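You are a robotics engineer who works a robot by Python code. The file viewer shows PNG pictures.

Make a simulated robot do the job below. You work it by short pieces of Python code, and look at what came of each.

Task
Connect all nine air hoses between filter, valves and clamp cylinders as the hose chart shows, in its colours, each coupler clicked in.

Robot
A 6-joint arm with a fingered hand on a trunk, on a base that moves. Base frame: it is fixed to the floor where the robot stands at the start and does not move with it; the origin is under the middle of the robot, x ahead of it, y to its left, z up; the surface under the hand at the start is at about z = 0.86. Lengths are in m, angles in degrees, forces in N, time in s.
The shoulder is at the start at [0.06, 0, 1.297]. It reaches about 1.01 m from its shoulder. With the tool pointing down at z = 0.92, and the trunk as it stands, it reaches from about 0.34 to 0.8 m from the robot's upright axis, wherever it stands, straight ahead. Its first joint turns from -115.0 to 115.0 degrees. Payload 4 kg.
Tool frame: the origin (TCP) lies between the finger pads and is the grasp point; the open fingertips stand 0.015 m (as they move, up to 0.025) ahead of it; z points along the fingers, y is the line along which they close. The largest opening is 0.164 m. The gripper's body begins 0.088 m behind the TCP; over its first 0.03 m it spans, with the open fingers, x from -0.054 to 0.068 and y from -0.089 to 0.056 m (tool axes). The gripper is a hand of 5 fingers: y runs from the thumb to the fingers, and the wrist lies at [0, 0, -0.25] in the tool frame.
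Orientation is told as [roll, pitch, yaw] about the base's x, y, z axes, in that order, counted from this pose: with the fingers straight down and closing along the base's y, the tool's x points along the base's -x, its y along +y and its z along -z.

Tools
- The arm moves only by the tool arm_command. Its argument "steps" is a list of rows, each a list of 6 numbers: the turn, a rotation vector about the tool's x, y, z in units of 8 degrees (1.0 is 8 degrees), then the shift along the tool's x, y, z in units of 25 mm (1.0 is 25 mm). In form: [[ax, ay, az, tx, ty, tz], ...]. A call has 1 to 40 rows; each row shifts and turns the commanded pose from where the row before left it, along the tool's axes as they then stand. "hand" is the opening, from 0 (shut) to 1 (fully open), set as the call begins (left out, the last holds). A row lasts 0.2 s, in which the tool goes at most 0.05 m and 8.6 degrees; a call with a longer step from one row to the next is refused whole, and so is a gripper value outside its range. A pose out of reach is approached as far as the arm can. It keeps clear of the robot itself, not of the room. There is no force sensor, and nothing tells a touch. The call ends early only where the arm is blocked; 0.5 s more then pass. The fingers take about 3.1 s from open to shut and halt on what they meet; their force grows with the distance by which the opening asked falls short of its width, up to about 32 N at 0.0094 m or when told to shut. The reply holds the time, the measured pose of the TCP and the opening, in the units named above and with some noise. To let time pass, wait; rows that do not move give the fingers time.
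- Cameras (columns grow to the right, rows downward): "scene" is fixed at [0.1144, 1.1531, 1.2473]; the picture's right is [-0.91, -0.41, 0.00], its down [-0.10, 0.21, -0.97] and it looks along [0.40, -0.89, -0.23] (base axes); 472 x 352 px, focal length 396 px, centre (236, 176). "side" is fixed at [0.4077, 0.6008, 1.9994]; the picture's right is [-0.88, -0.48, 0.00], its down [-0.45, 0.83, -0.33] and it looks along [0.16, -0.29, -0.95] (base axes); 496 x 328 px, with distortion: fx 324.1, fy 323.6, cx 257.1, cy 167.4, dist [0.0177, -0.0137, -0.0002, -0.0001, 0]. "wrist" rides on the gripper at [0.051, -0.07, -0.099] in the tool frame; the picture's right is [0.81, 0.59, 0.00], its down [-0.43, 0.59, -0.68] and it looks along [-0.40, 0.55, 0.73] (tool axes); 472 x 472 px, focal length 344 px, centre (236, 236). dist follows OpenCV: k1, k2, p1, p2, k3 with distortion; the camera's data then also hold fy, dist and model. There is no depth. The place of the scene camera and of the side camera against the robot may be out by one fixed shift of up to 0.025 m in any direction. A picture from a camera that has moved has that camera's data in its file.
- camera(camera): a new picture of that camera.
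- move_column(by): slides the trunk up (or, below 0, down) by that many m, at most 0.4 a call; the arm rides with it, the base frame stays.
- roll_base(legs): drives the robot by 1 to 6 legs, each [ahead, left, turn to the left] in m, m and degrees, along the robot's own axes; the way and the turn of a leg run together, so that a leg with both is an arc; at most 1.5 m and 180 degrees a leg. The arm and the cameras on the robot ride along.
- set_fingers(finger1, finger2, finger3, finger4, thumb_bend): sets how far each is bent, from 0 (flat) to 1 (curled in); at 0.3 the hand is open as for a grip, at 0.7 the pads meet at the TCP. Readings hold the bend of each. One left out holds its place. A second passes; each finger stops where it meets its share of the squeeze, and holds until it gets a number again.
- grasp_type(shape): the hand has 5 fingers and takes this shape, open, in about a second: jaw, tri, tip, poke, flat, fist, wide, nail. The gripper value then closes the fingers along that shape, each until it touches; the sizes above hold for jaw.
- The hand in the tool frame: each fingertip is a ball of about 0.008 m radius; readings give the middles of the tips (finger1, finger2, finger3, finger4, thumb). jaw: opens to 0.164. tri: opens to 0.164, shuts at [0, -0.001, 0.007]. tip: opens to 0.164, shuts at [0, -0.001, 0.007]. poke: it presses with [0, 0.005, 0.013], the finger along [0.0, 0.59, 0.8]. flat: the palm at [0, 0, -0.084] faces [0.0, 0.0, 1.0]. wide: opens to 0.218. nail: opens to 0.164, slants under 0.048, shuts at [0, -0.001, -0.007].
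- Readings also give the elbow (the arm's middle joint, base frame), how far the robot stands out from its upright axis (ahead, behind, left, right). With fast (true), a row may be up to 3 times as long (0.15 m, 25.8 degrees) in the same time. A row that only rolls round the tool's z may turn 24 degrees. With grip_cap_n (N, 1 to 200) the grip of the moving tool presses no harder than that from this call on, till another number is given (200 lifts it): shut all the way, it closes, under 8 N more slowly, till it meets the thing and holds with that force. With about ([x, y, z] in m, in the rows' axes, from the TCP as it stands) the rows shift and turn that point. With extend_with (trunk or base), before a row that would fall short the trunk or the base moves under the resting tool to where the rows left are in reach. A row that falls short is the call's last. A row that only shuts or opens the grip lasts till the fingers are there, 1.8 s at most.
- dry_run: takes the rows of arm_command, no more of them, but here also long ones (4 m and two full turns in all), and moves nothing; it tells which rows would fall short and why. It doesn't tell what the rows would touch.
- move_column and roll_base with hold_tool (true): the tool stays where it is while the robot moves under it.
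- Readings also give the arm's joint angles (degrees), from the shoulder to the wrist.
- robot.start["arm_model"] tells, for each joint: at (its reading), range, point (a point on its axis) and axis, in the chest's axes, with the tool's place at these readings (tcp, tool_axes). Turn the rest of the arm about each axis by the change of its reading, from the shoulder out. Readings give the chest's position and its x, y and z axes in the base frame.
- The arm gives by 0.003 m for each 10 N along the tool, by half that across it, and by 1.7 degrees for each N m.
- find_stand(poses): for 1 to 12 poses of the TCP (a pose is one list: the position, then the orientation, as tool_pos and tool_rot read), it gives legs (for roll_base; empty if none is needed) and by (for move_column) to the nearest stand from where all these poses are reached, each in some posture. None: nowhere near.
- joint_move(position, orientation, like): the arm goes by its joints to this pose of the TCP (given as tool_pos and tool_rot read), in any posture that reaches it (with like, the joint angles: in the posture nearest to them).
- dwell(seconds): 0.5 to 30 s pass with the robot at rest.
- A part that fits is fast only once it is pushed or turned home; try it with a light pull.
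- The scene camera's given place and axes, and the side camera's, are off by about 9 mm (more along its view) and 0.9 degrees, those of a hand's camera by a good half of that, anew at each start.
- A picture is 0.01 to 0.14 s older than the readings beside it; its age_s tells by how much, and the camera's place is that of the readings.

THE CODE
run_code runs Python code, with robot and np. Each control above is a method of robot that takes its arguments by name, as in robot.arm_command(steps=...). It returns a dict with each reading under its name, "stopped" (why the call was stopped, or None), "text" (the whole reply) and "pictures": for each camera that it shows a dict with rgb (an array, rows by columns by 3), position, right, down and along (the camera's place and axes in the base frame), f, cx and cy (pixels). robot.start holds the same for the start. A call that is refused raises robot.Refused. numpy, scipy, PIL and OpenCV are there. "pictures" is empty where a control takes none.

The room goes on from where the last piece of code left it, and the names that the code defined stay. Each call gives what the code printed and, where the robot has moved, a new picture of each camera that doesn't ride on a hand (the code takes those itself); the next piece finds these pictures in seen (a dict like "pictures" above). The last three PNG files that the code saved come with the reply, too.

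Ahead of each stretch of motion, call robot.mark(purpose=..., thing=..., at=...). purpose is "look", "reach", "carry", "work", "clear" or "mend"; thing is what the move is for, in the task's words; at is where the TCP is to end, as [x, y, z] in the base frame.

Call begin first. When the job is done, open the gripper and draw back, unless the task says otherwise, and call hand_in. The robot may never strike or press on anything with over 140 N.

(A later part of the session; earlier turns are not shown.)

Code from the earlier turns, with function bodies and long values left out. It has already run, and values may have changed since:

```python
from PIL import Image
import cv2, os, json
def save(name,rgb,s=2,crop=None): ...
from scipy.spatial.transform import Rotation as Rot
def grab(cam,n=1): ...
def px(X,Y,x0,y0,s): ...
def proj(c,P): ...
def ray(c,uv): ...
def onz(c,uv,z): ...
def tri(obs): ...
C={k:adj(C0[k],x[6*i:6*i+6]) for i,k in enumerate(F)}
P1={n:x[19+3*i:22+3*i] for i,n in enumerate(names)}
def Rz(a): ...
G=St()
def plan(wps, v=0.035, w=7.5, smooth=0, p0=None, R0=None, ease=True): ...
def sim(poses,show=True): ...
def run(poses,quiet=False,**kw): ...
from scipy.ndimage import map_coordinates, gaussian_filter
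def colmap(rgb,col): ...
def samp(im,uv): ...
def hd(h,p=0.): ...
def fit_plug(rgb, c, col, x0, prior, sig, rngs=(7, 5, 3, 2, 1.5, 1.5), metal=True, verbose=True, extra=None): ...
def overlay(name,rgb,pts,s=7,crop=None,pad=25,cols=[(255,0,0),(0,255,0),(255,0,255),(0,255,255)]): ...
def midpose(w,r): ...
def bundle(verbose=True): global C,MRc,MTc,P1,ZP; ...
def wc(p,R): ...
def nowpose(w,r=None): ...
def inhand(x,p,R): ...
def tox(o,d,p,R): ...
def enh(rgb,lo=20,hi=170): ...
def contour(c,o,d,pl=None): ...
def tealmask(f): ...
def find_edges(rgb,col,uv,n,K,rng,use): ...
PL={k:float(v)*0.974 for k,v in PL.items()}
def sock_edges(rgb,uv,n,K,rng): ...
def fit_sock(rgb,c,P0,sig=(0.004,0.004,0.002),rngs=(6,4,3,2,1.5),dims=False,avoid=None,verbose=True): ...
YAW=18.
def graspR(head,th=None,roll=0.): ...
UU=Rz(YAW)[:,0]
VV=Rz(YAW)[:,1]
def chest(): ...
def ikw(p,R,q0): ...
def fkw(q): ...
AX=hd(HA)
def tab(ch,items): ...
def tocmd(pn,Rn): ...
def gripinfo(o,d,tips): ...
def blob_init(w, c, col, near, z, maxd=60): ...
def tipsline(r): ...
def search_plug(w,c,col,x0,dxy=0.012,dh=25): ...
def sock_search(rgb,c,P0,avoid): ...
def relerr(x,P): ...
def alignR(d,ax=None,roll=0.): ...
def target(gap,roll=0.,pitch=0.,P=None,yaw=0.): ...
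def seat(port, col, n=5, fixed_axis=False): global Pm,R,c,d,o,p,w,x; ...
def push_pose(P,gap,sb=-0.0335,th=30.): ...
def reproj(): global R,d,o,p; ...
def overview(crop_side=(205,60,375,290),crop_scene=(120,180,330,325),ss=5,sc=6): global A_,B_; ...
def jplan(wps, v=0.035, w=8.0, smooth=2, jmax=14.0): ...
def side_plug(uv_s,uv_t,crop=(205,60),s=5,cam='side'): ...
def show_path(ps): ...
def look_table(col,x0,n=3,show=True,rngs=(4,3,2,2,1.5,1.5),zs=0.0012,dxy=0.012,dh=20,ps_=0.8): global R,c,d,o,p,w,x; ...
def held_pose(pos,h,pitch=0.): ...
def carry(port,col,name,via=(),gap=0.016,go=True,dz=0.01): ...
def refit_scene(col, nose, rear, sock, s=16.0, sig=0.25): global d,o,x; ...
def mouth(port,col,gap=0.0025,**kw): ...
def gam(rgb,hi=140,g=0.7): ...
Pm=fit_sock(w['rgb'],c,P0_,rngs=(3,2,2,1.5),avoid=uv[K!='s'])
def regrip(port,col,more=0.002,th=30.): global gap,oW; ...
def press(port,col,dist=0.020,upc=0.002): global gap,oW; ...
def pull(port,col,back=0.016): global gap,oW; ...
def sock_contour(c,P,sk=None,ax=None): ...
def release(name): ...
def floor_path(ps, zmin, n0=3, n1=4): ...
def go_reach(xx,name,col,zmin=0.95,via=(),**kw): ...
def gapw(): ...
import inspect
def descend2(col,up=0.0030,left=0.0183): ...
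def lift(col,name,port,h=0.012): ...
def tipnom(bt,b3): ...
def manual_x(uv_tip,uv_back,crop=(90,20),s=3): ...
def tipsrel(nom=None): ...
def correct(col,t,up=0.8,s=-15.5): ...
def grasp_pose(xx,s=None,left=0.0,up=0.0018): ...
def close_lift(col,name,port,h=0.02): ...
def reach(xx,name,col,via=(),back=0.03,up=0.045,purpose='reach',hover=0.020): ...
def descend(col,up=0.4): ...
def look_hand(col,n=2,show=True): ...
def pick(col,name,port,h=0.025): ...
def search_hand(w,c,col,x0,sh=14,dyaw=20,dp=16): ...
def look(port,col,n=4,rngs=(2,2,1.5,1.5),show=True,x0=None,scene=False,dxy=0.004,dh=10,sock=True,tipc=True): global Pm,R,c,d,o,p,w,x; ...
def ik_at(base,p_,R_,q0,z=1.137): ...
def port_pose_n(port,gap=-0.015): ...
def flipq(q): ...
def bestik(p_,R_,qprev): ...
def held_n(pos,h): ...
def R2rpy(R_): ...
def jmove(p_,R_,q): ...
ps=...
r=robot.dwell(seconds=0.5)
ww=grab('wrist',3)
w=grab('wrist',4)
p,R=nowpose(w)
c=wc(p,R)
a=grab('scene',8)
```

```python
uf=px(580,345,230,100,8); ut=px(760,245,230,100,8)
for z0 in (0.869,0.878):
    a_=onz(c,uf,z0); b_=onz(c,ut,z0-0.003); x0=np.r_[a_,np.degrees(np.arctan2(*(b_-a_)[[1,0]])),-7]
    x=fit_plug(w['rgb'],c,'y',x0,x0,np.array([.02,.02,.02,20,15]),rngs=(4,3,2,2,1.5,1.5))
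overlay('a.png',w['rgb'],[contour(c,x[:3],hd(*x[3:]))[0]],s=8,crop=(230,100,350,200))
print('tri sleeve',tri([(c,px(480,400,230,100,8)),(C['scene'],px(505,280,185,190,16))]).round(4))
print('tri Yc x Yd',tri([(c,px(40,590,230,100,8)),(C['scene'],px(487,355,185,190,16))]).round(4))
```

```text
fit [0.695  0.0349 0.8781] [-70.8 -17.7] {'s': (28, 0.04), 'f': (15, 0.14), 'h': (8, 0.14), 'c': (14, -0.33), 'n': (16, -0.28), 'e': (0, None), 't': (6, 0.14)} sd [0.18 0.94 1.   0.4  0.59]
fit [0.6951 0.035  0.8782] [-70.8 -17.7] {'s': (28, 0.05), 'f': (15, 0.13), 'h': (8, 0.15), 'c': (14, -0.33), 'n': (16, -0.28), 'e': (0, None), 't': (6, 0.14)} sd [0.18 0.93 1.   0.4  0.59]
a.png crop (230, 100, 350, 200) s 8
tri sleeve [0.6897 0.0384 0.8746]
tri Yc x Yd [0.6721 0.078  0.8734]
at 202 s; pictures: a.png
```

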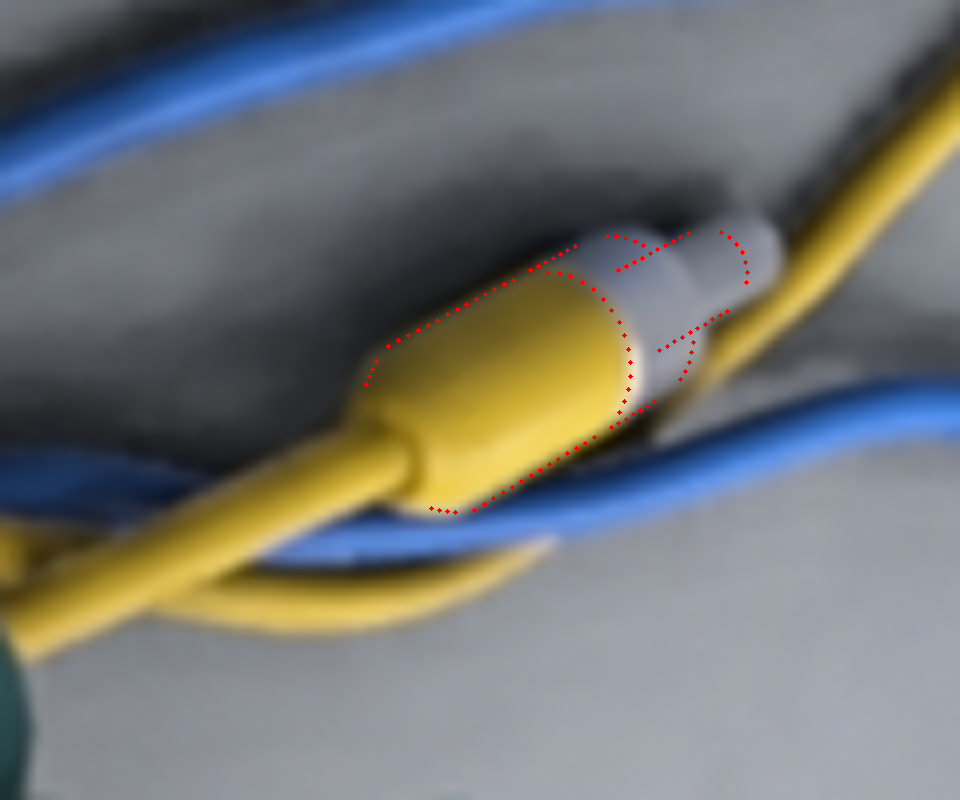

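```python
OPEN=dict(finger3=0.660,thumb_bend=0.665); SHUT=dict(finger3=0.71,thumb_bend=0.70)
MID=np.array([-0.0031,-0.0014,0.007]); SG=-0.0305; TH=28.
for b in (OPEN,):
    a_,b_=tipnom(b['thumb_bend'],b['finger3']); print((a_*1e3).round(1),(b_*1e3).round(1),np.linalg.norm(a_-b_).round(4),((a_+b_)/2*1e3).round(1))
def grasp_pose(xx,s=None,left=0.0,up=0.0015):
    s=SG if s is None else s
    h=xx[3]; Rg=graspR(h,TH+xx[4]); lf=np.cross([0,0,1.],hd(h))
    return xx[:3]+s*hd(h,xx[4])+left*lf+[0,0,up]-Rg@MID,Rg
def tipsrel(nom=None):
    dd=hd(x[3],x[4]); lf=np.cross([0,0,1.],hd(x[3])); up=np.cross(dd,lf)
    T=np.array(G.last['fingertips'])[[2,4]] if nom is None else np.array(tipnom(nom['thumb_bend'],nom['finger3']))[::-1]
    T=T@R.T+p-x[:3]
    return np.array([[t@dd,t@lf,t@up] for t in T])*1e3
xx=np.array([0.6945,0.033,0.875,289.2,-15.])
pg,Rg=grasp_pose(xx); print(pg,bestik(pg,Rg,np.array(G.last['joint angles'])).round(0))
robot.mark(purpose='mend',thing='yellow hose coupler (slipped out)',at=[float(v) for v in pg])
r=robot.set_fingers(finger2=0.61,**OPEN); G.last=r; tipsline(r)
ps=plan([(pg+[0,0,0.022]-hd(xx[3])*0.004,Rg,0.02)],w=6,smooth=1); sim(ps); r=run(ps); tipsline(r)
look_table('y',xx,zs=0.01,dxy=0.008,dh=10,ps_=8); print(tipsrel(OPEN).round(1))
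```

```text
[  0.  -15.2   7. ] [-9.8 12.7  7. ] 0.0295 [-4.9 -1.2  7. ]
[0.68502411 0.05907524 0.89197511] [-10.  45.   0.  84. 163. -50. -16.]
t 203.4 bend [1.0, 0.61, 0.66, 0.84, 0.67] f2 [15.5 21.6  5.8] f3 [-9.1 13.1  6.5] th [ -0.1 -13.1   5.1] f3-th 27.7
rows 5 min [-22.  39.   0.  84. 144. -53. -16.] max [-11.  43.   0.  88. 164. -52.  -5.] end [-11.  43.   0.  84. 164. -52. -16.] err 0.0 maxstep 5.8
t 205.0 stopped None pos [0.6843, 0.0633, 0.9128] err mm [ 0.6  0.4 -1.2] deg [0.1 0.2 0.2] q [-10.7, 42.8, 0.0, 83.9, 163.9, -52.3, -17.0]
t 205.0 bend [1.0, 0.61, 0.66, 0.84, 0.66] f2 [15.5 21.6  5.8] f3 [-9.5 12.5  5.6] th [ -0.4 -16.7   5.4] f3-th 30.6
off [ 1.2  0.6 -1.3] fit [0.6957 0.0273 0.8722] [299.   -1.1] {'s': (28, -0.23), 'f': (15, 0.0), 'h': (8, 0.31), 'c': (14, -0.3), 'n': (19, 0.24), 'e': (8, 0.82), 't': (6, -0.34)} sd [0.18 0.18 0.41 0.39 0.68]
a.png crop (90, 20, 400, 300) s 3
[[-43.6  -6.2  31.6]
 [-38.   22.8  31.8]]
at 205 s; pictures: scene, side, a.png
```

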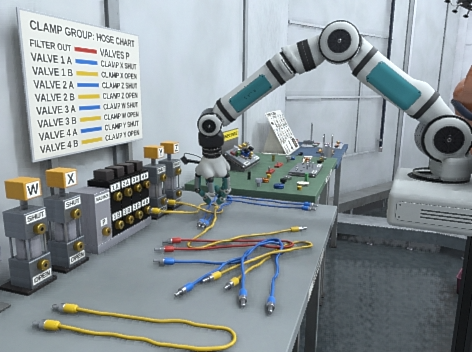

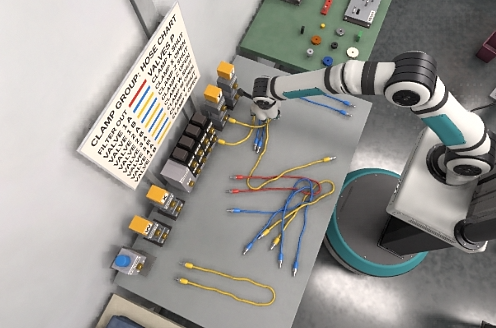

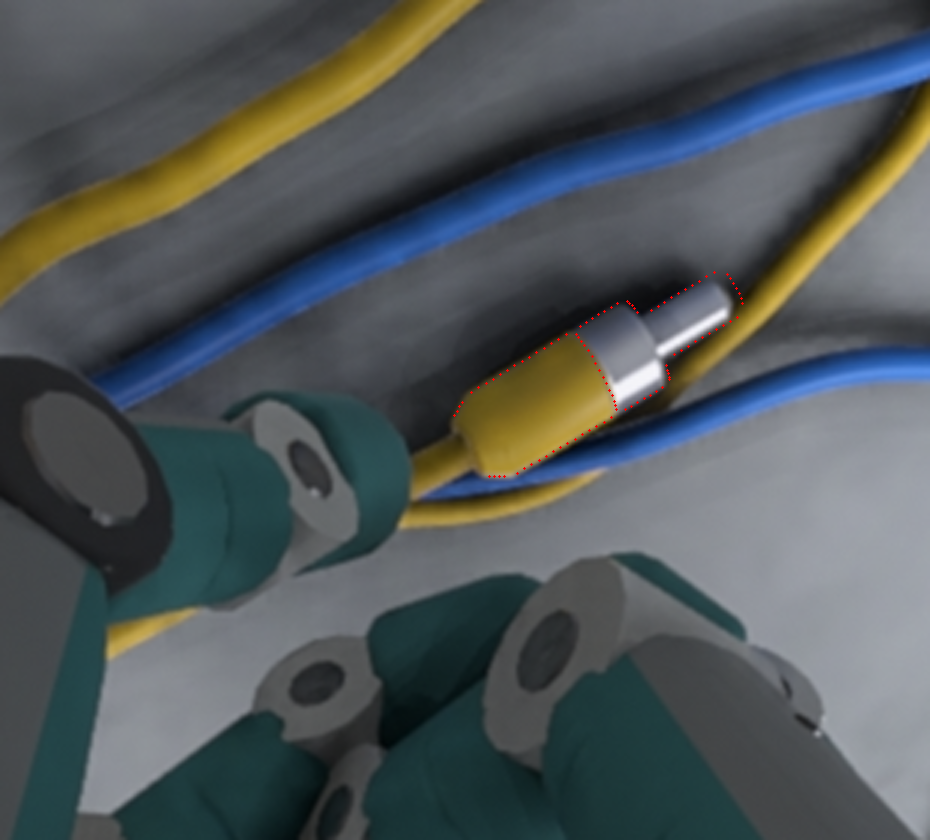

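```python
ZT=ZP-0.0073
for pit in (-8,-15):
    x0=x.copy(); x0[4]=pit; x0[3]=299+pit*0.5
    x_=fit_plug(w['rgb'],c,'y',x0,x0,np.array([.02,.02,.02,20,15]),rngs=(3,2,2,1.5,1.5))
    print('tip',(x_[:3]+PL['s_tip']*hd(*x_[3:])).round(4))
x=x_; o,d=inhand(x,p,R)
overlay('a.png',w['rgb'],[contour(c,x[:3],hd(*x[3:]))[0]],s=8,crop=(220,95,350,205)); print(tipsrel(OPEN).round(1))
```

```text
fit [0.6957 0.0273 0.8721] [299.   -1.1] {'s': (28, -0.25), 'f': (15, -0.03), 'h': (8, 0.26), 'c': (14, -0.31), 'n': (19, 0.3), 'e': (8, 0.82), 't': (6, -0.26)} sd [0.18 0.17 0.41 0.39 0.67]
tip [0.7073 0.0064 0.8717]
fit [0.6954 0.028  0.8724] [289.  -17.8] {'s': (28, 0.06), 'f': (1, 1.06), 'h': (8, 0.16), 'c': (14, -0.51), 'n': (20, -0.18), 'e': (10, 0.04), 't': (3, 0.27)} sd [0.24 0.23 0.55 0.54 0.86]
tip [0.7028 0.0065 0.8651]
a.png crop (220, 95, 350, 205) s 8
[[-48.5 -13.5  18.3]
 [-48.   16.1  18.6]]
at 205 s; pictures: a.png
```

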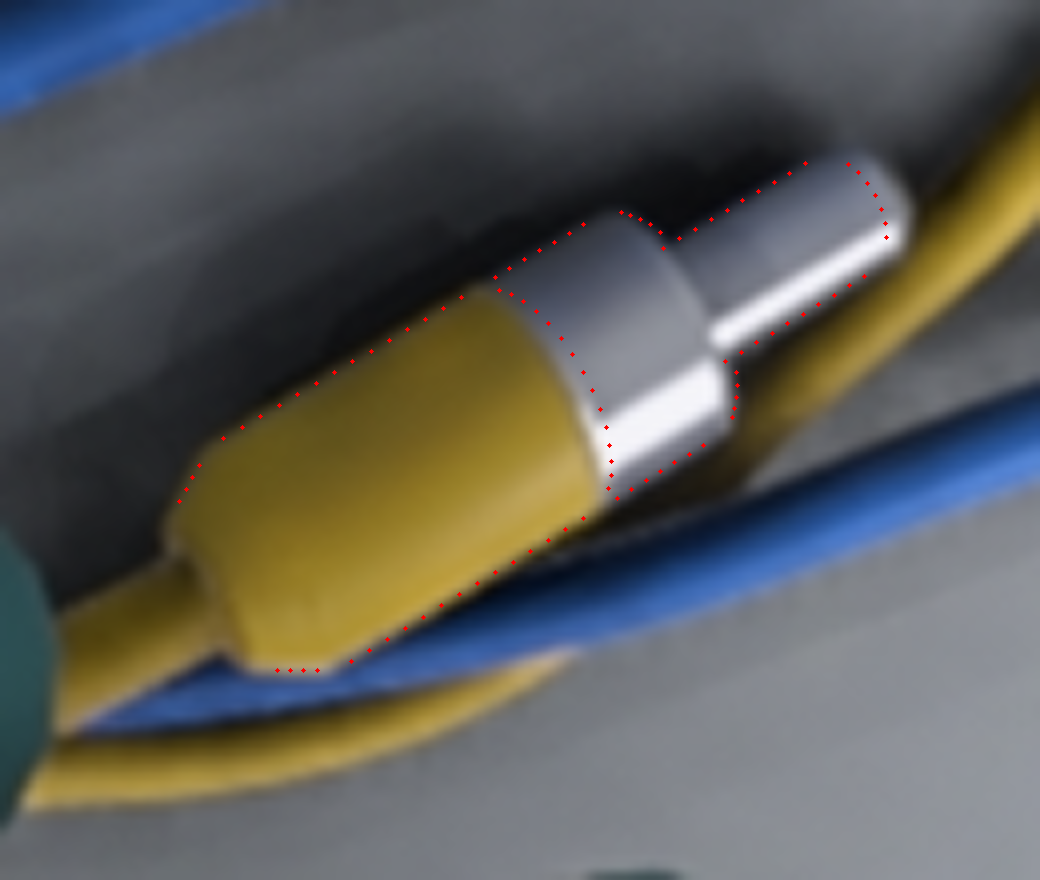

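```python
x0=np.array([0.6953,0.0284,0.8722,293.5,-10.5])
x=fit_plug(w['rgb'],c,'y',x0,x0,np.array([.02,.02,.02,20,15]),rngs=(2,2,2,1.5,1.5)); print('tip',(x[:3]+PL['s_tip']*hd(*x[3:])).round(4))
o,d=inhand(x,p,R); print(tipsrel(OPEN).round(1))
overlay('b.png',w['rgb'],[contour(c,x[:3],hd(*x[3:]))[0]],s=8,crop=(220,95,350,205))
pg,Rg=tocmd(*grasp_pose(x,up=0.0012)); print(pg,bestik(pg,Rg,np.array(G.last['joint angles'])).round(0))
```

```text
fit [0.6957 0.0284 0.8731] [294.7  -8.6] {'s': (28, -0.01), 'f': (15, 0.04), 'h': (7, 1.12), 'c': (14, -0.32), 'n': (19, 0.06), 'e': (10, -0.13), 't': (7, 0.59)} sd [0.25 0.28 0.6  0.32 0.55]
tip [0.7056 0.0069 0.8696]
[[-45.7  -9.8  24.9]
 [-42.3  19.6  25.6]]
b.png crop (220, 95, 350, 205) s 8
[0.68185463 0.05421069 0.88794081] [-12.  44.   0.  88. 154. -47. -12.]
at 205 s; pictures: b.png
```

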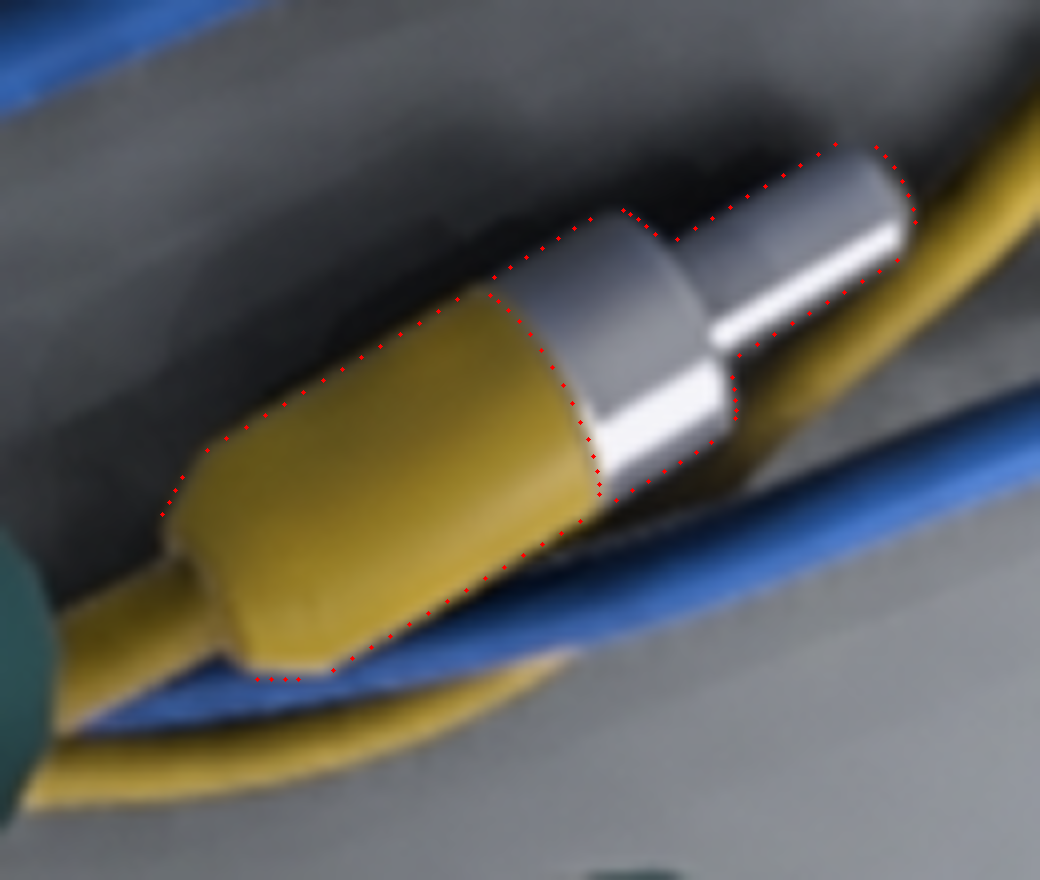

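```python
def look_table(col,x0,n=3,show=True,rngs=(4,3,2,2,1.5,1.5),zs=0.0012,dxy=0.012,dh=20,ps_=0.8,flat=True):
    global w,p,R,c,x,o,d
    w=grab('wrist',n); p,R=nowpose(w); c=wc(p,R); print('off',((p-G.p)*1e3).round(1),end=' ')
    x1=search_plug(w,c,col,x0,dxy,dh)
    x=fit_plug(w['rgb'],c,col,x1,np.r_[x1[:2],x0[2],x1[3],0 if flat else x0[4]],np.array([.005,.005,zs,10,ps_]),rngs=rngs)
    o,d=inhand(x,p,R)
    if show: overlay('a.png',w['rgb'],[contour(c,x[:3],hd(*x[3:]))[0]],s=3,crop=(90,20,400,300))
robot.mark(purpose='reach',thing='yellow hose coupler for Z OPEN',at=[float(v) for v in pg])
xs=x.copy(); xs[2]-=0.0012; xs[4]=-9.5
pg,Rg=tocmd(*grasp_pose(xs,up=0.0012))
r=run(plan([(pg+[0,0,0.012]-hd(x[3])*0.002,Rg,0.008),(pg,Rg,0.005)],w=5,smooth=1))
look_table('y',xs,zs=0.003,dxy=0.004,dh=5,ps_=2,flat=False,rngs=(2,2,2,1.5)); print(tipsrel(OPEN).round(1))
```

```text
t 206.5 stopped None pos [0.6824, 0.0548, 0.8864] err mm [ 0.5  0.8 -0.8] deg [0.1 0.2 0.1] q [-12.0, 43.9, 0.0, 87.7, 155.0, -47.1, -13.6]
off [ 0.9  0.8 -1. ] fit [0.6957 0.0274 0.8715] [294.3  -8.4] {'s': (28, -0.05), 'f': (15, 0.18), 'h': (8, 0.57), 'c': (14, -0.36), 'n': (20, -0.15), 'e': (10, -0.24), 't': (7, 0.15)} sd [0.15 0.2  0.34 0.23 0.33]
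a.png crop (90, 20, 400, 300) s 3
[[-33.7 -15.6   1.4]
 [-33.2  13.9   1.7]]
at 207 s; pictures: scene, side, a.png
```

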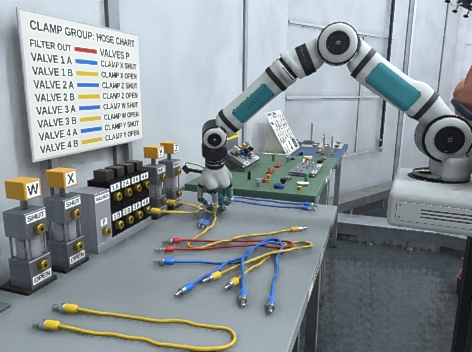

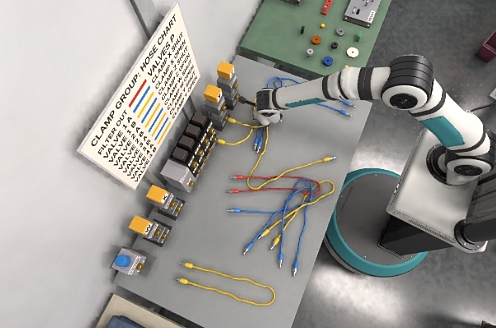

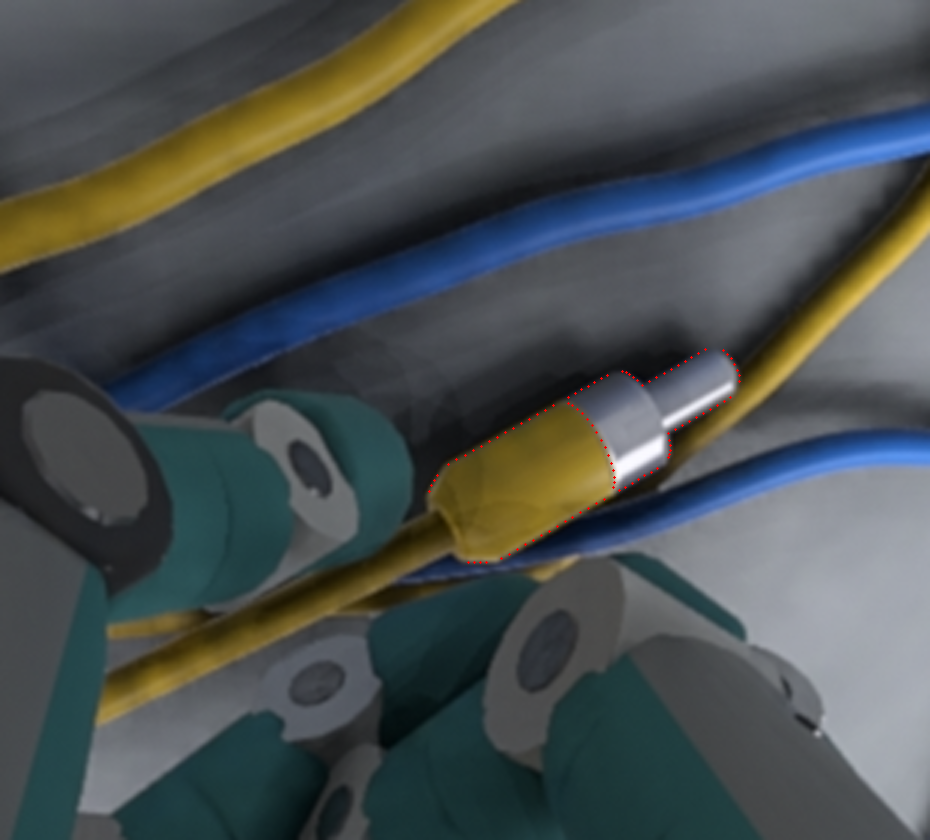

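```python
def nudge(t,s=-31.5,up=0.0):
    m=t.mean(0); dd=hd(x[3],x[4]); lf=np.cross([0,0,1.],hd(x[3])); dv=(s-m[0])*dd-m[1]*lf+(up-m[2])*np.cross(dd,lf)
    print('nudge',dv.round(1)); assert np.linalg.norm(dv)<7
    return run([(G.p+dv*1e-3,G.R)])
r=nudge(tipsrel(OPEN))
close_lift('y','yellow hose coupler to Z OPEN','ZO',h=0.03)
ims=[]
for i in range(4):
    ims.append(grab('wrist',1)['rgb']); r=robot.dwell(seconds=0.8); G.last=r; tipsline(r)
save('b.png',np.hstack([i_[90:260,170:370] for i_ in ims]),2)
```

```text
nudge [ 1.5 -1.2 -1.8]
t 207.1 stopped None pos [0.6833, 0.0535, 0.8849] err mm [-0.1  0.6 -0.5] deg [0.1 0.2 0.1] q [-11.9, 44.2, 0.0, 87.5, 155.0, -46.9, -13.8]
t 208.2 bend [1.0, 0.61, 0.69, 0.84, 0.7] f2 [15.5 21.6  5.8] f3 [-4.8  5.4  6.8] th [ -0.6 -10.5   7.6] f3-th 16.5
t 209.5 bend [1.0, 0.61, 0.69, 0.84, 0.7] f2 [15.5 21.6  5.8] f3 [-4.7  8.7  7.1] th [  0.1 -10.3   7.5] f3-th 19.6
t 210.4 bend [1.0, 0.61, 0.69, 0.84, 0.7] f2 [15.5 21.6  5.8] f3 [-4.7  8.7  7.1] th [  0.1 -10.3   7.5] f3-th 19.6
t 211.2 bend [1.0, 0.61, 0.69, 0.84, 0.7] f2 [15.5 21.6  5.8] f3 [-4.7  8.7  7.1] th [  0.1 -10.3   7.5] f3-th 19.6
t 212.1 bend [1.0, 0.61, 0.69, 0.84, 0.7] f2 [15.5 21.6  5.8] f3 [-4.7  8.7  7.1] th [  0.1 -10.3   7.5] f3-th 19.6
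t 212.8 bend [1.0, 0.61, 0.69, 0.84, 0.7] f2 [15.5 21.6  5.8] f3 [-4.7  8.7  7.1] th [  0.1 -10.3   7.5] f3-th 19.6
at 213 s; pictures: scene, side, b.png
```

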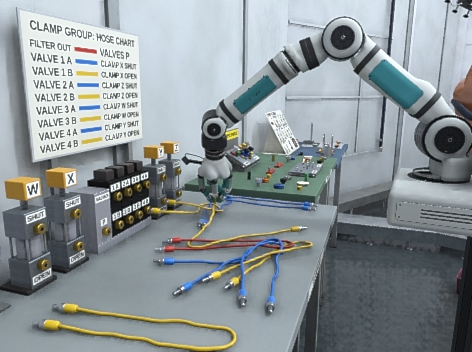

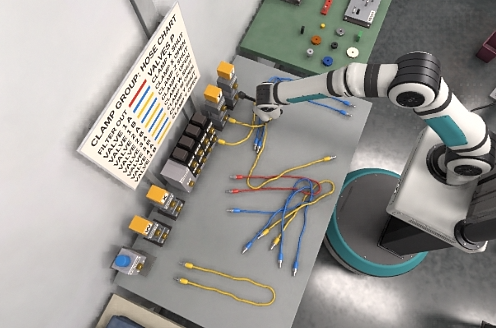

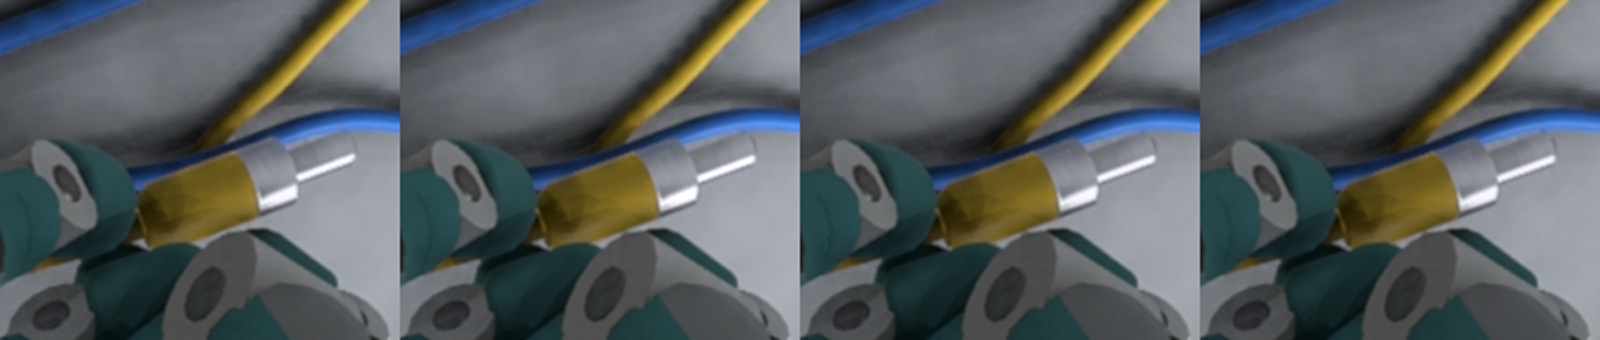

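```python
def edge_cost(rgb,c,col,x_):
    uv,n,K=contour(c,x_[:3],hd(*x_[3:])); pts,W=find_edges(rgb,col,uv,n,K,3,'sfhcnet'); e=np.abs(((uv-pts)*n).sum(1))
    wt=np.where(np.isin(K,list('th')),2.,1.)
    return float((np.where(W>0.2,np.minimum(e,1.6),1.2)*wt).sum())
def fit_multi(rgb,c,col,x1,sig,extra=None,dps=(-8,0,8),rngs=(3,2,2,1.5,1.5)):
    res=[]
    for dp in dps:
        # turn the axis within the plane through the camera, about the sleeve's middle
        dd=hd(*x1[3:]); m=x1[:3]-0.003*dd; nrm=np.cross(dd,c['t']-m); nrm/=np.linalg.norm(nrm)
        d2=Rot.from_rotvec(nrm*np.radians(dp)).apply(dd); xs=np.r_[m+0.003*d2,x1[3]+(np.degrees(np.arctan2(d2[1],d2[0]))-x1[3]+180)%360-180,np.degrees(np.arcsin(d2[2]))]
        y=fit_plug(rgb,c,col,xs,xs,sig,rngs=rngs,extra=extra,verbose=False); res.append((edge_cost(rgb,c,col,y),y))
    res.sort(key=lambda a:a[0]); print('costs',[(round(a[0],1),round(a[1][4],1)) for a in res],end=' ')
    return fit_plug(rgb,c,col,res[0][1],res[0][1],sig,rngs=(1.5,),extra=extra)
def search_hand(w,c,col,x0,sh=14,dyaw=20,dp=16):
    f=w['rgb'].astype(np.float32); L=np.log(np.minimum(f,200)+15); L=np.stack([gaussian_filter(L[...,k],0.7) for k in range(3)],-1)
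    gy,gx=np.gradient(L,axis=(0,1)); tl=cv2.dilate(tealmask(f).astype(np.uint8),np.ones((3,3)))>0
    Jxx=(gx*gx).mean(-1)*~tl; Jyy=(gy*gy).mean(-1)*~tl; Jxy=(gx*gy).mean(-1)*~tl
    cm=((colmap(w['rgb'],col)>18)&~tealmask(f)).astype(np.float32)
    g=np.arange(-sh,sh+.1,1.); S=np.stack(np.meshgrid(g,g),-1).reshape(-1,2); best=(-1e9,)
    for dh in np.arange(-dyaw,dyaw+.1,4):
        for dpi in np.arange(-dp,dp+.1,8):
            uv,n,K=contour(c,x0[:3],hd(x0[3]+dh,x0[4]+dpi)); i=np.isin(K,list('ntcef')); j=np.isin(K,list('fsh'))
            Q=uv[None]+S[:,None]; a,b,e=samp(Jxx,Q[:,i]),samp(Jyy,Q[:,i]),samp(Jxy,Q[:,i]); m=n[i]
            gn=np.sqrt(np.maximum(0,a*m[:,0]**2+b*m[:,1]**2+2*e*m[:,0]*m[:,1])); gt=np.sqrt(np.maximum(0,a*m[:,1]**2+b*m[:,0]**2-2*e*m[:,0]*m[:,1]))
            sc=(np.sqrt(np.clip(gn-gt,0,0.08)/0.08)*np.where(K[i]=='t',2,1)).sum(1)
            sc+=1.0*(samp(cm,Q[:,j]-2.5*n[j])-samp(cm,Q[:,j]+2.5*n[j])).sum(1)
            sc-=0.01*abs(dh)+0.02*abs(dpi); k=np.argmax(sc)
            if sc[k]>best[0]: best=(sc[k],dh,dpi,S[k])
    u=proj(c,x0[:3])[0]+best[3]; v=ray(c,u); v=v/np.linalg.norm(v)
    return np.r_[c['t']+v*np.linalg.norm(x0[:3]-c['t']),x0[3]+best[1],x0[4]+best[2]]
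def look(port,col,n=3,show=True,x0=None,scene=False,dxy=0.004,dh=10,sock=True):
    global w,p,R,c,x,o,d,Pm
    w=grab('wrist',n); p,R=nowpose(w); c=wc(p,R)
    if x0 is None: x0=tox(o,d,p,R)
    a=grab('scene',4) if (scene and port and show) else None
    x1=search_hand(w,c,col,x0,sh=max(6,int(dxy*2200)),dyaw=max(8,4*round(dh/4)),dp=16 if dh>12 else 8) if dxy else x0
    M=p+R@MID
    def extra(y):
        dd=hd(*y[3:]); v=M-y[:3]; return (v-(v@dd)*dd)/0.002
    x=fit_multi(w['rgb'],c,col,x1,np.array([.01,.01,.01,15,15]),extra=extra)
    o,d=inhand(x,p,R); print('inhand',(o*1e3).round(1),'tilt %.1f yaw %.1f'%(np.degrees(np.arctan2(d[2],d@UU)),np.degrees(np.arcsin(-d@VV)))); gripinfo(o,d,G.last['fingertips'])
    uv,_,K=contour(c,x[:3],hd(*x[3:])); pts=[uv]
    if port:
        if sock:
            P0_=sock_search(w['rgb'],c,P1[port],uv[K!='s']); Pm=fit_sock(w['rgb'],c,P0_,rngs=(3,2,2,1.5),avoid=uv[K!='s']); print('  vs map',((Pm-P1[port])*1e3).round(1))
        relerr(x,Pm); pts.append(sock_contour(c,Pm)[0])
    if show:
        hi=max(140,np.percentile(w['rgb'][80:240,180:400],97)); im=overlay(None,enh(w['rgb'],5,hi),pts,s=5,crop=(215,85,415,235))
        if a is not None:
            u=proj(C['scene'],Pm)[0].astype(int); axp=x[:3]+np.outer([PL['s_rear'],0,PL['s_tip']],hd(*x[3:]))
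            i2=overlay(None,a['rgb'],[proj(C['scene'],axp),proj(C['scene'],Pm)],s=15,crop=(max(0,u[0]-10),u[1]-25,max(0,u[0]-10)+45,u[1]+25))
            im=np.hstack([im,i2])
        Image.fromarray(im).save('a.png')
def look_hand(col,n=2,show=True,tilt=None):
    t_=np.radians(TH+2 if tilt is None else tilt); d0=Rz(YAW)@np.array([np.cos(t_),0,np.sin(t_)]); o0=MID+0.0305*d0
    ww=grab('wrist',1); pp,RR=nowpose(ww)
    look(None,col,n=n,x0=tox(o0,d0,pp,RR),dxy=0.010,dh=20,show=show)
look_hand('y')
q0=np.array(G.last['joint angles'])
for roll in (0,-8,8,15):
    print(roll,bestik(*target(0.016,roll=roll,P=P1['ZO']),q0).round(0),bestik(*target(-0.025,roll=roll,P=P1['ZO']),q0).round(0))
```

```text
costs [(51.2, np.float64(1.4)), (51.2, np.float64(1.4)), (51.2, np.float64(1.4))] fit [0.6907 0.0232 0.9016] [-69.5   1.4] {'s': (25, 0.1), 'f': (15, -0.0), 'h': (3, 0.09), 'c': (14, -0.85), 'n': (20, 0.4), 'e': (10, 0.04), 't': (6, -0.02)} sd [0.19 0.26 0.4  0.29 0.43]
inhand [22.4 13.7 22.2] tilt 17.1 yaw -4.1
f2 s -8.1 left -10.3 up 14.5 (17.8); f3 s -30.2 left -5.9 up 6.4 (8.7); th s -32.8 left 13.6 up 5.6 (14.7); 
0 [  -3.   42.    0.   85. -177.  -36. -116.] [  -3.   48.    0.   73. -177.  -41. -116.]
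-8 [  -7.   42.    0.   85.  168.  -37. -104.] [  -7.   48.    0.   74.  170.  -41. -105.]
8 [  -0.   43.    0.   84. -163.  -38. -128.] [  -0.   49.    0.   73. -165.  -43. -126.]
15 [   3.   44.    0.   83. -152.  -41. -137.] [   2.   50.    0.   72. -155.  -45. -133.]
at 213 s; pictures: a.png
```

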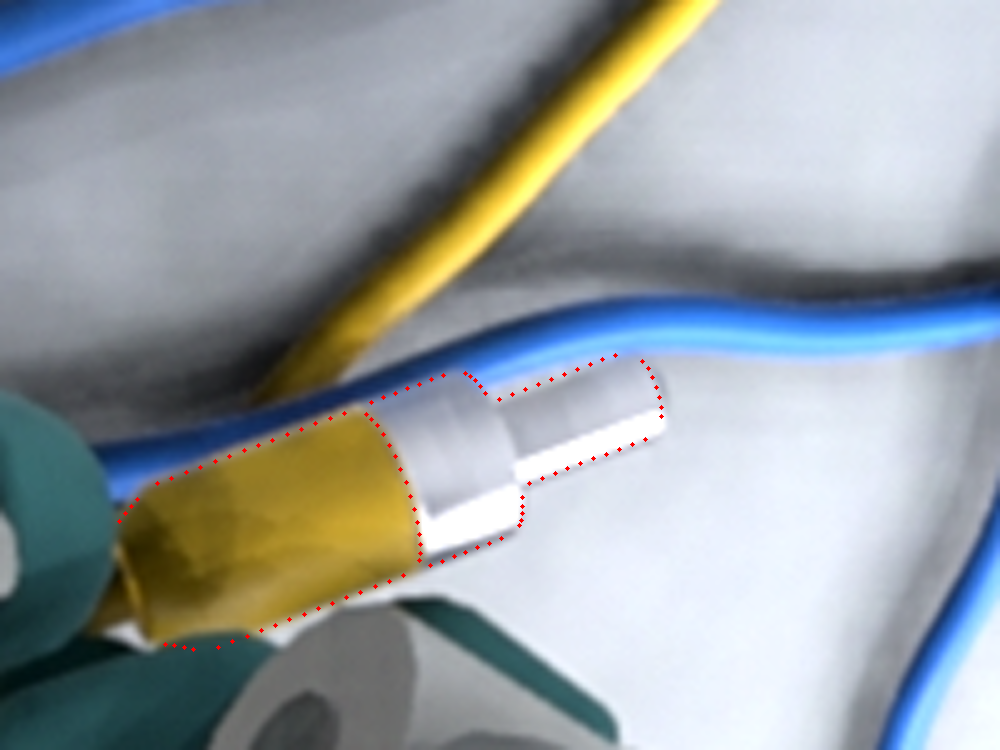

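```python
src=inspect.getsource(look)
src=src.replace("dd=hd(*y[3:]); v=M-y[:3]; return (v-(v@dd)*dd)/0.002","dd=hd(*y[3:]); v=M-y[:3]; v=v-(v@dd)*dd; lv=R@VV; return np.r_[v@lv/SIGL,(v-(v@lv)*lv)/0.0012]")
SIGL=0.0002
import linecache
def define(src,name):
    fn='<%s>'%name; linecache.cache[fn]=(len(src),None,src.splitlines(True),fn); exec(compile(src,fn,'exec'),globals())
define(src,'look')
look_hand('y')
for roll in (-8,-13,-16):
    print(roll,bestik(*target(0.016,roll=roll,P=P1['ZO']),q0).round(0),bestik(*target(-0.025,roll=roll,P=P1['ZO']),q0).round(0))
```

```text
costs [(79.8, np.float64(-10.6)), (79.9, np.float64(-10.6)), (79.9, np.float64(-10.6))] fit [0.6894 0.0238 0.9002] [-78.2 -10.6] {'s': (25, 0.15), 'f': (12, 0.1), 'h': (3, 0.48), 'c': (8, -0.56), 'n': (19, 0.21), 'e': (1, 0.1), 't': (5, -0.45)} sd [0.16 0.18 0.3  0.28 0.4 ]
inhand [20.8 14.1 23.2] tilt 29.4 yaw -12.6
f2 s -8.7 left -10.9 up 13.8 (17.6); f3 s -29.1 left -9.3 up 1.3 (9.4); th s -34.3 left 9.5 up 0.3 (9.5); 
-8 [  -4.   38.    0.   96.  179.  -17. -124.] [  -4.   43.    0.   87.  179.  -21. -124.]
-13 [  -6.   38.    0.   96.  162.  -18. -107.] [  -6.   43.    0.   87.  165.  -22. -111.]
-16 [ -7.  38.   0.  96. 152. -19. -99.] [  -7.   43.    0.   87.  157.  -23. -104.]
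at 213 s; pictures: a.png
```

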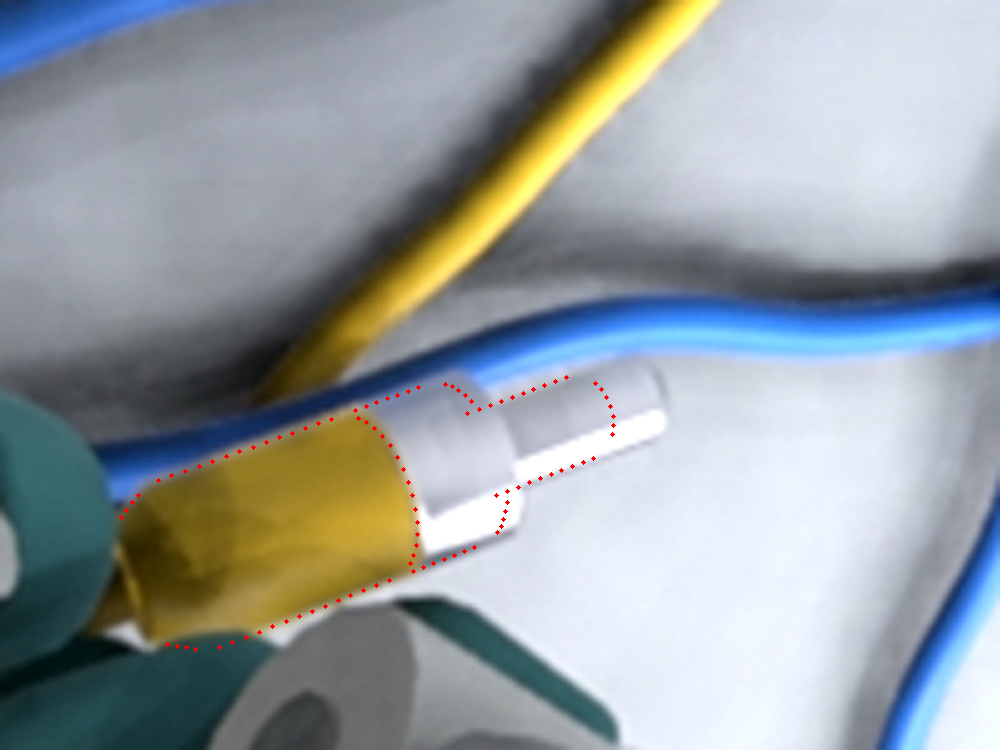

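```python
SIGL=0.0007
t_=np.radians(22); y_=np.radians(-7.5); d=np.cos(y_)*(np.cos(t_)*UU+np.sin(t_)*np.array([0,0,1.]))-np.sin(y_)*VV; o=np.array([0.0222,0.0122,0.0208]); ROLL=-15.
def held_pose(pos,h,pitch=0.,roll=0.):
    Rn=alignR(d,hd(h,pitch),roll); return np.array(pos,float)-Rn@o,Rn
def carry(port,col,name,via=(),gap=0.016,go=True,dz=0.008,roll=0.,v=0.03,wv=7.):
    pn,Rn=target(gap,P=P1[port],roll=roll)
    robot.mark(purpose='carry',thing=name,at=[float(v) for v in pn+AX*(gap+0.015)])
    wps=[held_pose(*a) for a in via]+[(pn-AX*0.018+[0,0,dz],Rn),(pn,Rn,0.010,'L')]
    ps=jplan(wps,v=v,w=wv); show_path(ps)
    if go:
        r=run(ps); tipsline(r); look(port,col,dxy=0.009,dh=25,scene=(port not in('F',)))
    return ps
ps=carry('ZO','y','yellow hose coupler to Z OPEN',via=[([0.725,0.032,0.925],325,0,-7)],gap=0.018,roll=ROLL,v=0.02,wv=6)
```

```text
rows 18 qmin [-12.  37.  87. 152. -49. -96.] qmax [ -8.  41.  94. 156. -30. -16.]  zmin 0.916 zmax 0.934
[[ 6.8400e-01  5.3000e-02  9.1600e-01 -6.4010e+01]
 [ 6.9100e-01  5.2000e-02  9.2400e-01 -4.7598e+01]
 [ 6.9900e-01  5.1000e-02  9.3200e-01 -2.9206e+01]
 [ 7.0800e-01  5.0000e-02  9.3200e-01 -1.1043e+01]
 [ 7.1900e-01  4.7000e-02  9.2900e-01  6.9880e+00]
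 [ 7.3500e-01  4.6000e-02  9.2400e-01  1.8491e+01]]
t 216.9 stopped None pos [0.7437, 0.0486, 0.9196] err mm [ 0.7  1.7 -0.6] deg [-0.1 -0.1  0.1] q [-8.4, 40.3, 0.0, 90.2, 154.9, -30.1, -95.8]
t 216.9 bend [1.0, 0.61, 0.7, 0.84, 0.7] f2 [15.5 21.6  5.8] f3 [-5.3  7.3  6.7] th [  0.1 -10.3   7.5] f3-th 18.4
costs [(82.1, np.float64(-13.2)), (82.1, np.float64(-13.3)), (82.3, np.float64(-13.1))] fit [0.774  0.0378 0.9022] [-13.5 -13.3] {'s': (23, 0.26), 'f': (12, -0.05), 'h': (2, -0.59), 'c': (10, -0.32), 'n': (14, 0.08), 'e': (4, 0.31), 't': (6, 0.03)} sd [0.31 0.46 0.42 0.32 0.29]
inhand [14.  17.7 29.3] tilt 41.1 yaw -21.3
f2 s -11.4 left -7.9 up 19.4 (21.0); f3 s -30.4 left -7.6 up 2.9 (8.1); th s -36.8 left 9.7 up 2.1 (9.9); 
sock [0.815  0.0507 0.9091] d [ 1.  -0.8 -0.8] {'o': (12, -0.09), 'r': (14, 0.14), 'd': (24, 0.22)} sd [0.23 0.19 0.19]
  vs map [-0.9 -1.3 -0.8]
tip-sock along,left,up mm [-20.  -16.5 -12.4] yaw -19.0 pitch -13.3
at 217 s; pictures: scene, side, a.png
```

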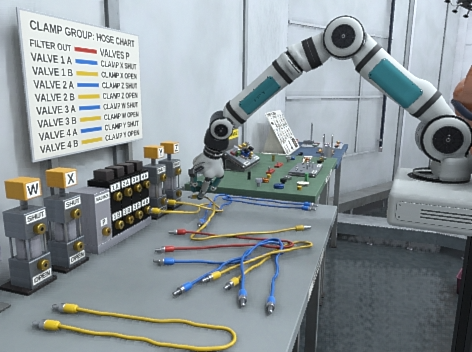

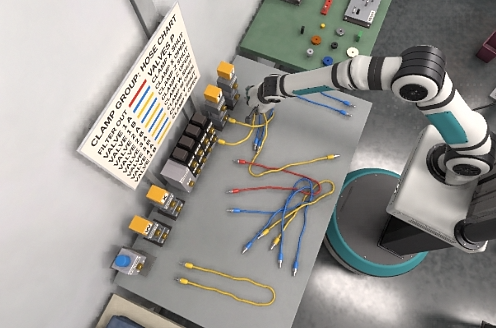

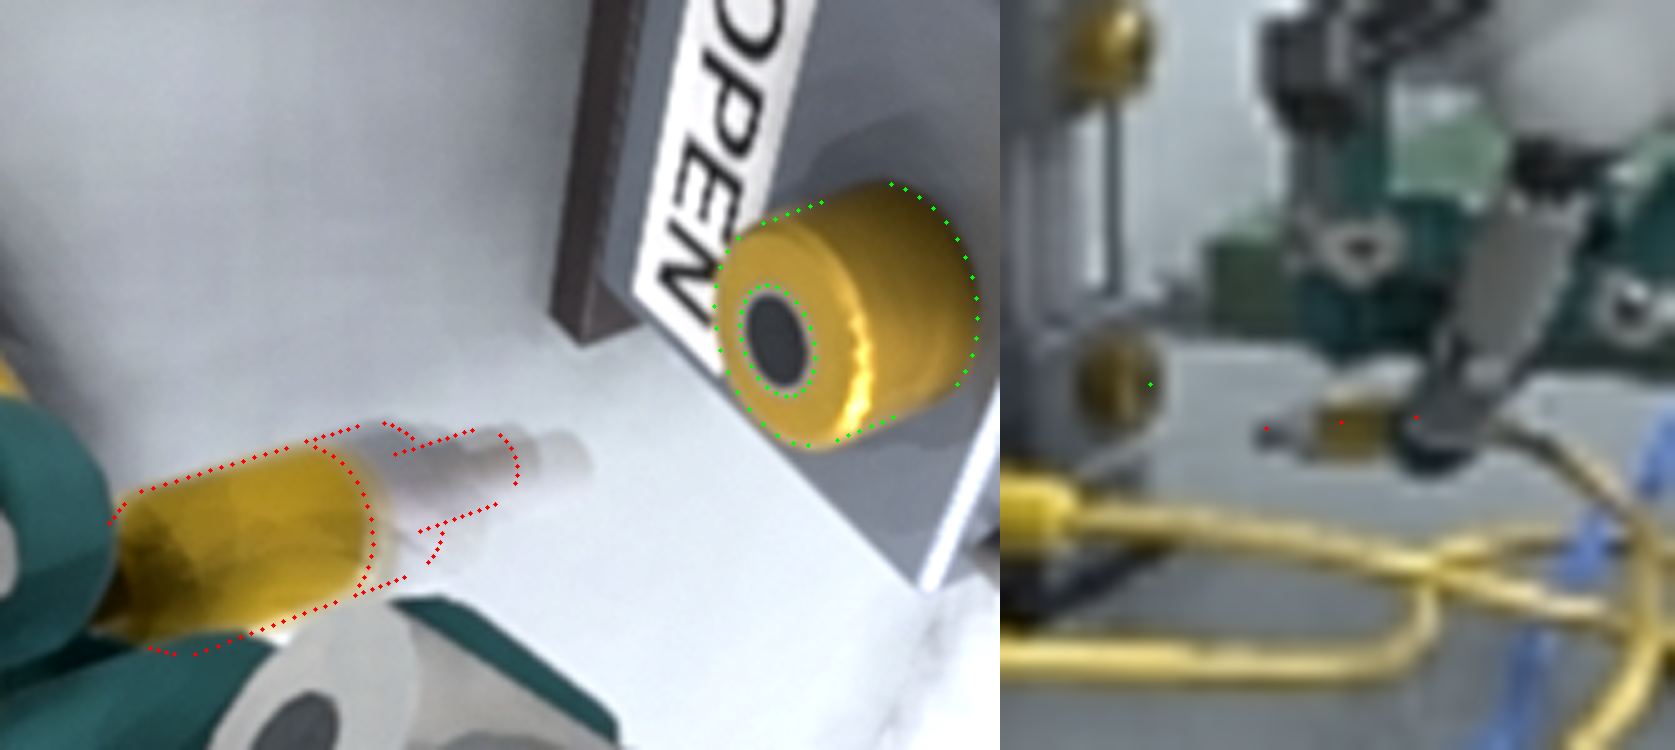

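```python
ims=[grab('wrist',1)['rgb'] for i in range(4)]
save('b.png',np.hstack([i_[120:240,210:400] for i_ in ims]),2)
look('ZO','y',dxy=0.006,dh=16,scene=True)
```

```text
costs [(83.8, np.float64(-14.6)), (83.9, np.float64(-14.6)), (83.9, np.float64(-14.6))] fit [0.7735 0.0371 0.9011] [-14.9 -14.5] {'s': (23, 0.21), 'f': (15, -0.09), 'h': (1, -0.51), 'c': (9, -0.23), 'n': (15, -0.05), 'e': (5, -0.42), 't': (6, 0.0)} sd [0.3  0.46 0.43 0.38 0.34]
inhand [13.  17.7 30.2] tilt 42.9 yaw -22.1
f2 s -11.9 left -7.9 up 20.3 (21.8); f3 s -30.4 left -7.7 up 3.2 (8.3); th s -37.0 left 9.5 up 2.4 (9.7); 
sock [0.815  0.0507 0.9092] d [ 1.  -0.8 -0.7] {'o': (12, -0.1), 'r': (13, 0.19), 'd': (24, 0.22)} sd [0.23 0.19 0.19]
  vs map [-0.9 -1.3 -0.7]
tip-sock along,left,up mm [-20.8 -17.6 -14.1] yaw -20.4 pitch -14.5
at 217 s; pictures: b.png, a.png
```

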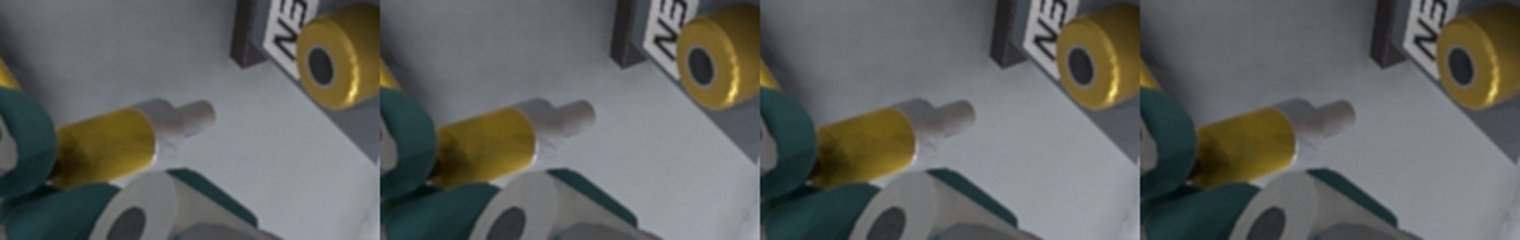

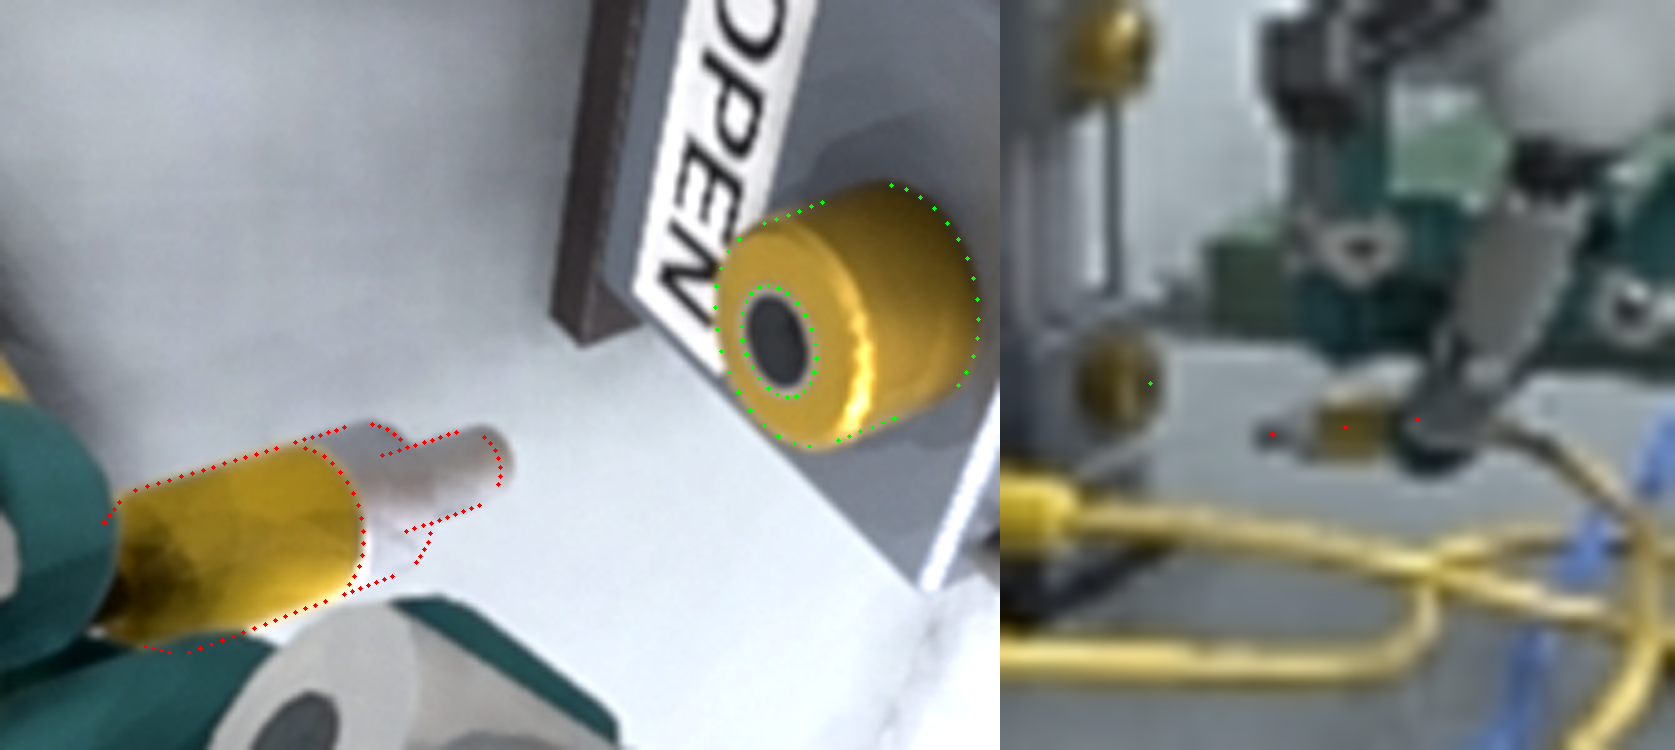

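```python
ims=[]
for i in range(2):
    r=robot.dwell(seconds=0.6); G.last=r; tipsline(r); ims+=[grab('wrist',1)['rgb'] for i in range(2)]
save('b.png',np.hstack([i_[120:240,210:400] for i_ in ims]),2)
look('ZO','y',dxy=0.006,dh=16,scene=True)
```

```text
t 217.9 bend [1.0, 0.61, 0.69, 0.84, 0.7] f2 [15.5 21.6  5.8] f3 [-6.2  8.2  6.9] th [  0.1 -10.3   7.5] f3-th 19.6
t 218.8 bend [1.0, 0.61, 0.69, 0.84, 0.7] f2 [15.5 21.6  5.8] f3 [-6.2  8.2  6.9] th [  0.1 -10.3   7.5] f3-th 19.6
costs [(85.4, np.float64(-17.3)), (85.4, np.float64(-17.3)), (85.5, np.float64(-17.3))] fit [0.7733 0.0365 0.9002] [-17.8 -17.3] {'s': (23, 0.1), 'f': (13, -0.16), 'h': (2, -0.59), 'c': (10, -0.37), 'n': (12, -0.2), 'e': (5, 0.55), 't': (4, 0.14)} sd [0.3  0.46 0.43 0.45 0.37]
inhand [12.2 17.9 31. ] tilt 46.9 yaw -23.5
f2 s -13.2 left -8.4 up 20.3 (22.0); f3 s -30.4 left -9.3 up 1.5 (9.5); th s -37.6 left 8.8 up 1.3 (8.9); 
sock [0.8151 0.0507 0.909 ] d [ 1.1 -0.8 -0.9] {'o': (12, -0.11), 'r': (14, 0.18), 'd': (24, 0.2)} sd [0.23 0.19 0.19]
  vs map [-0.8 -1.3 -0.9]
tip-sock along,left,up mm [-22.  -19.2 -16. ] yaw -23.3 pitch -17.3
at 219 s; pictures: scene, side, b.png, a.png
```

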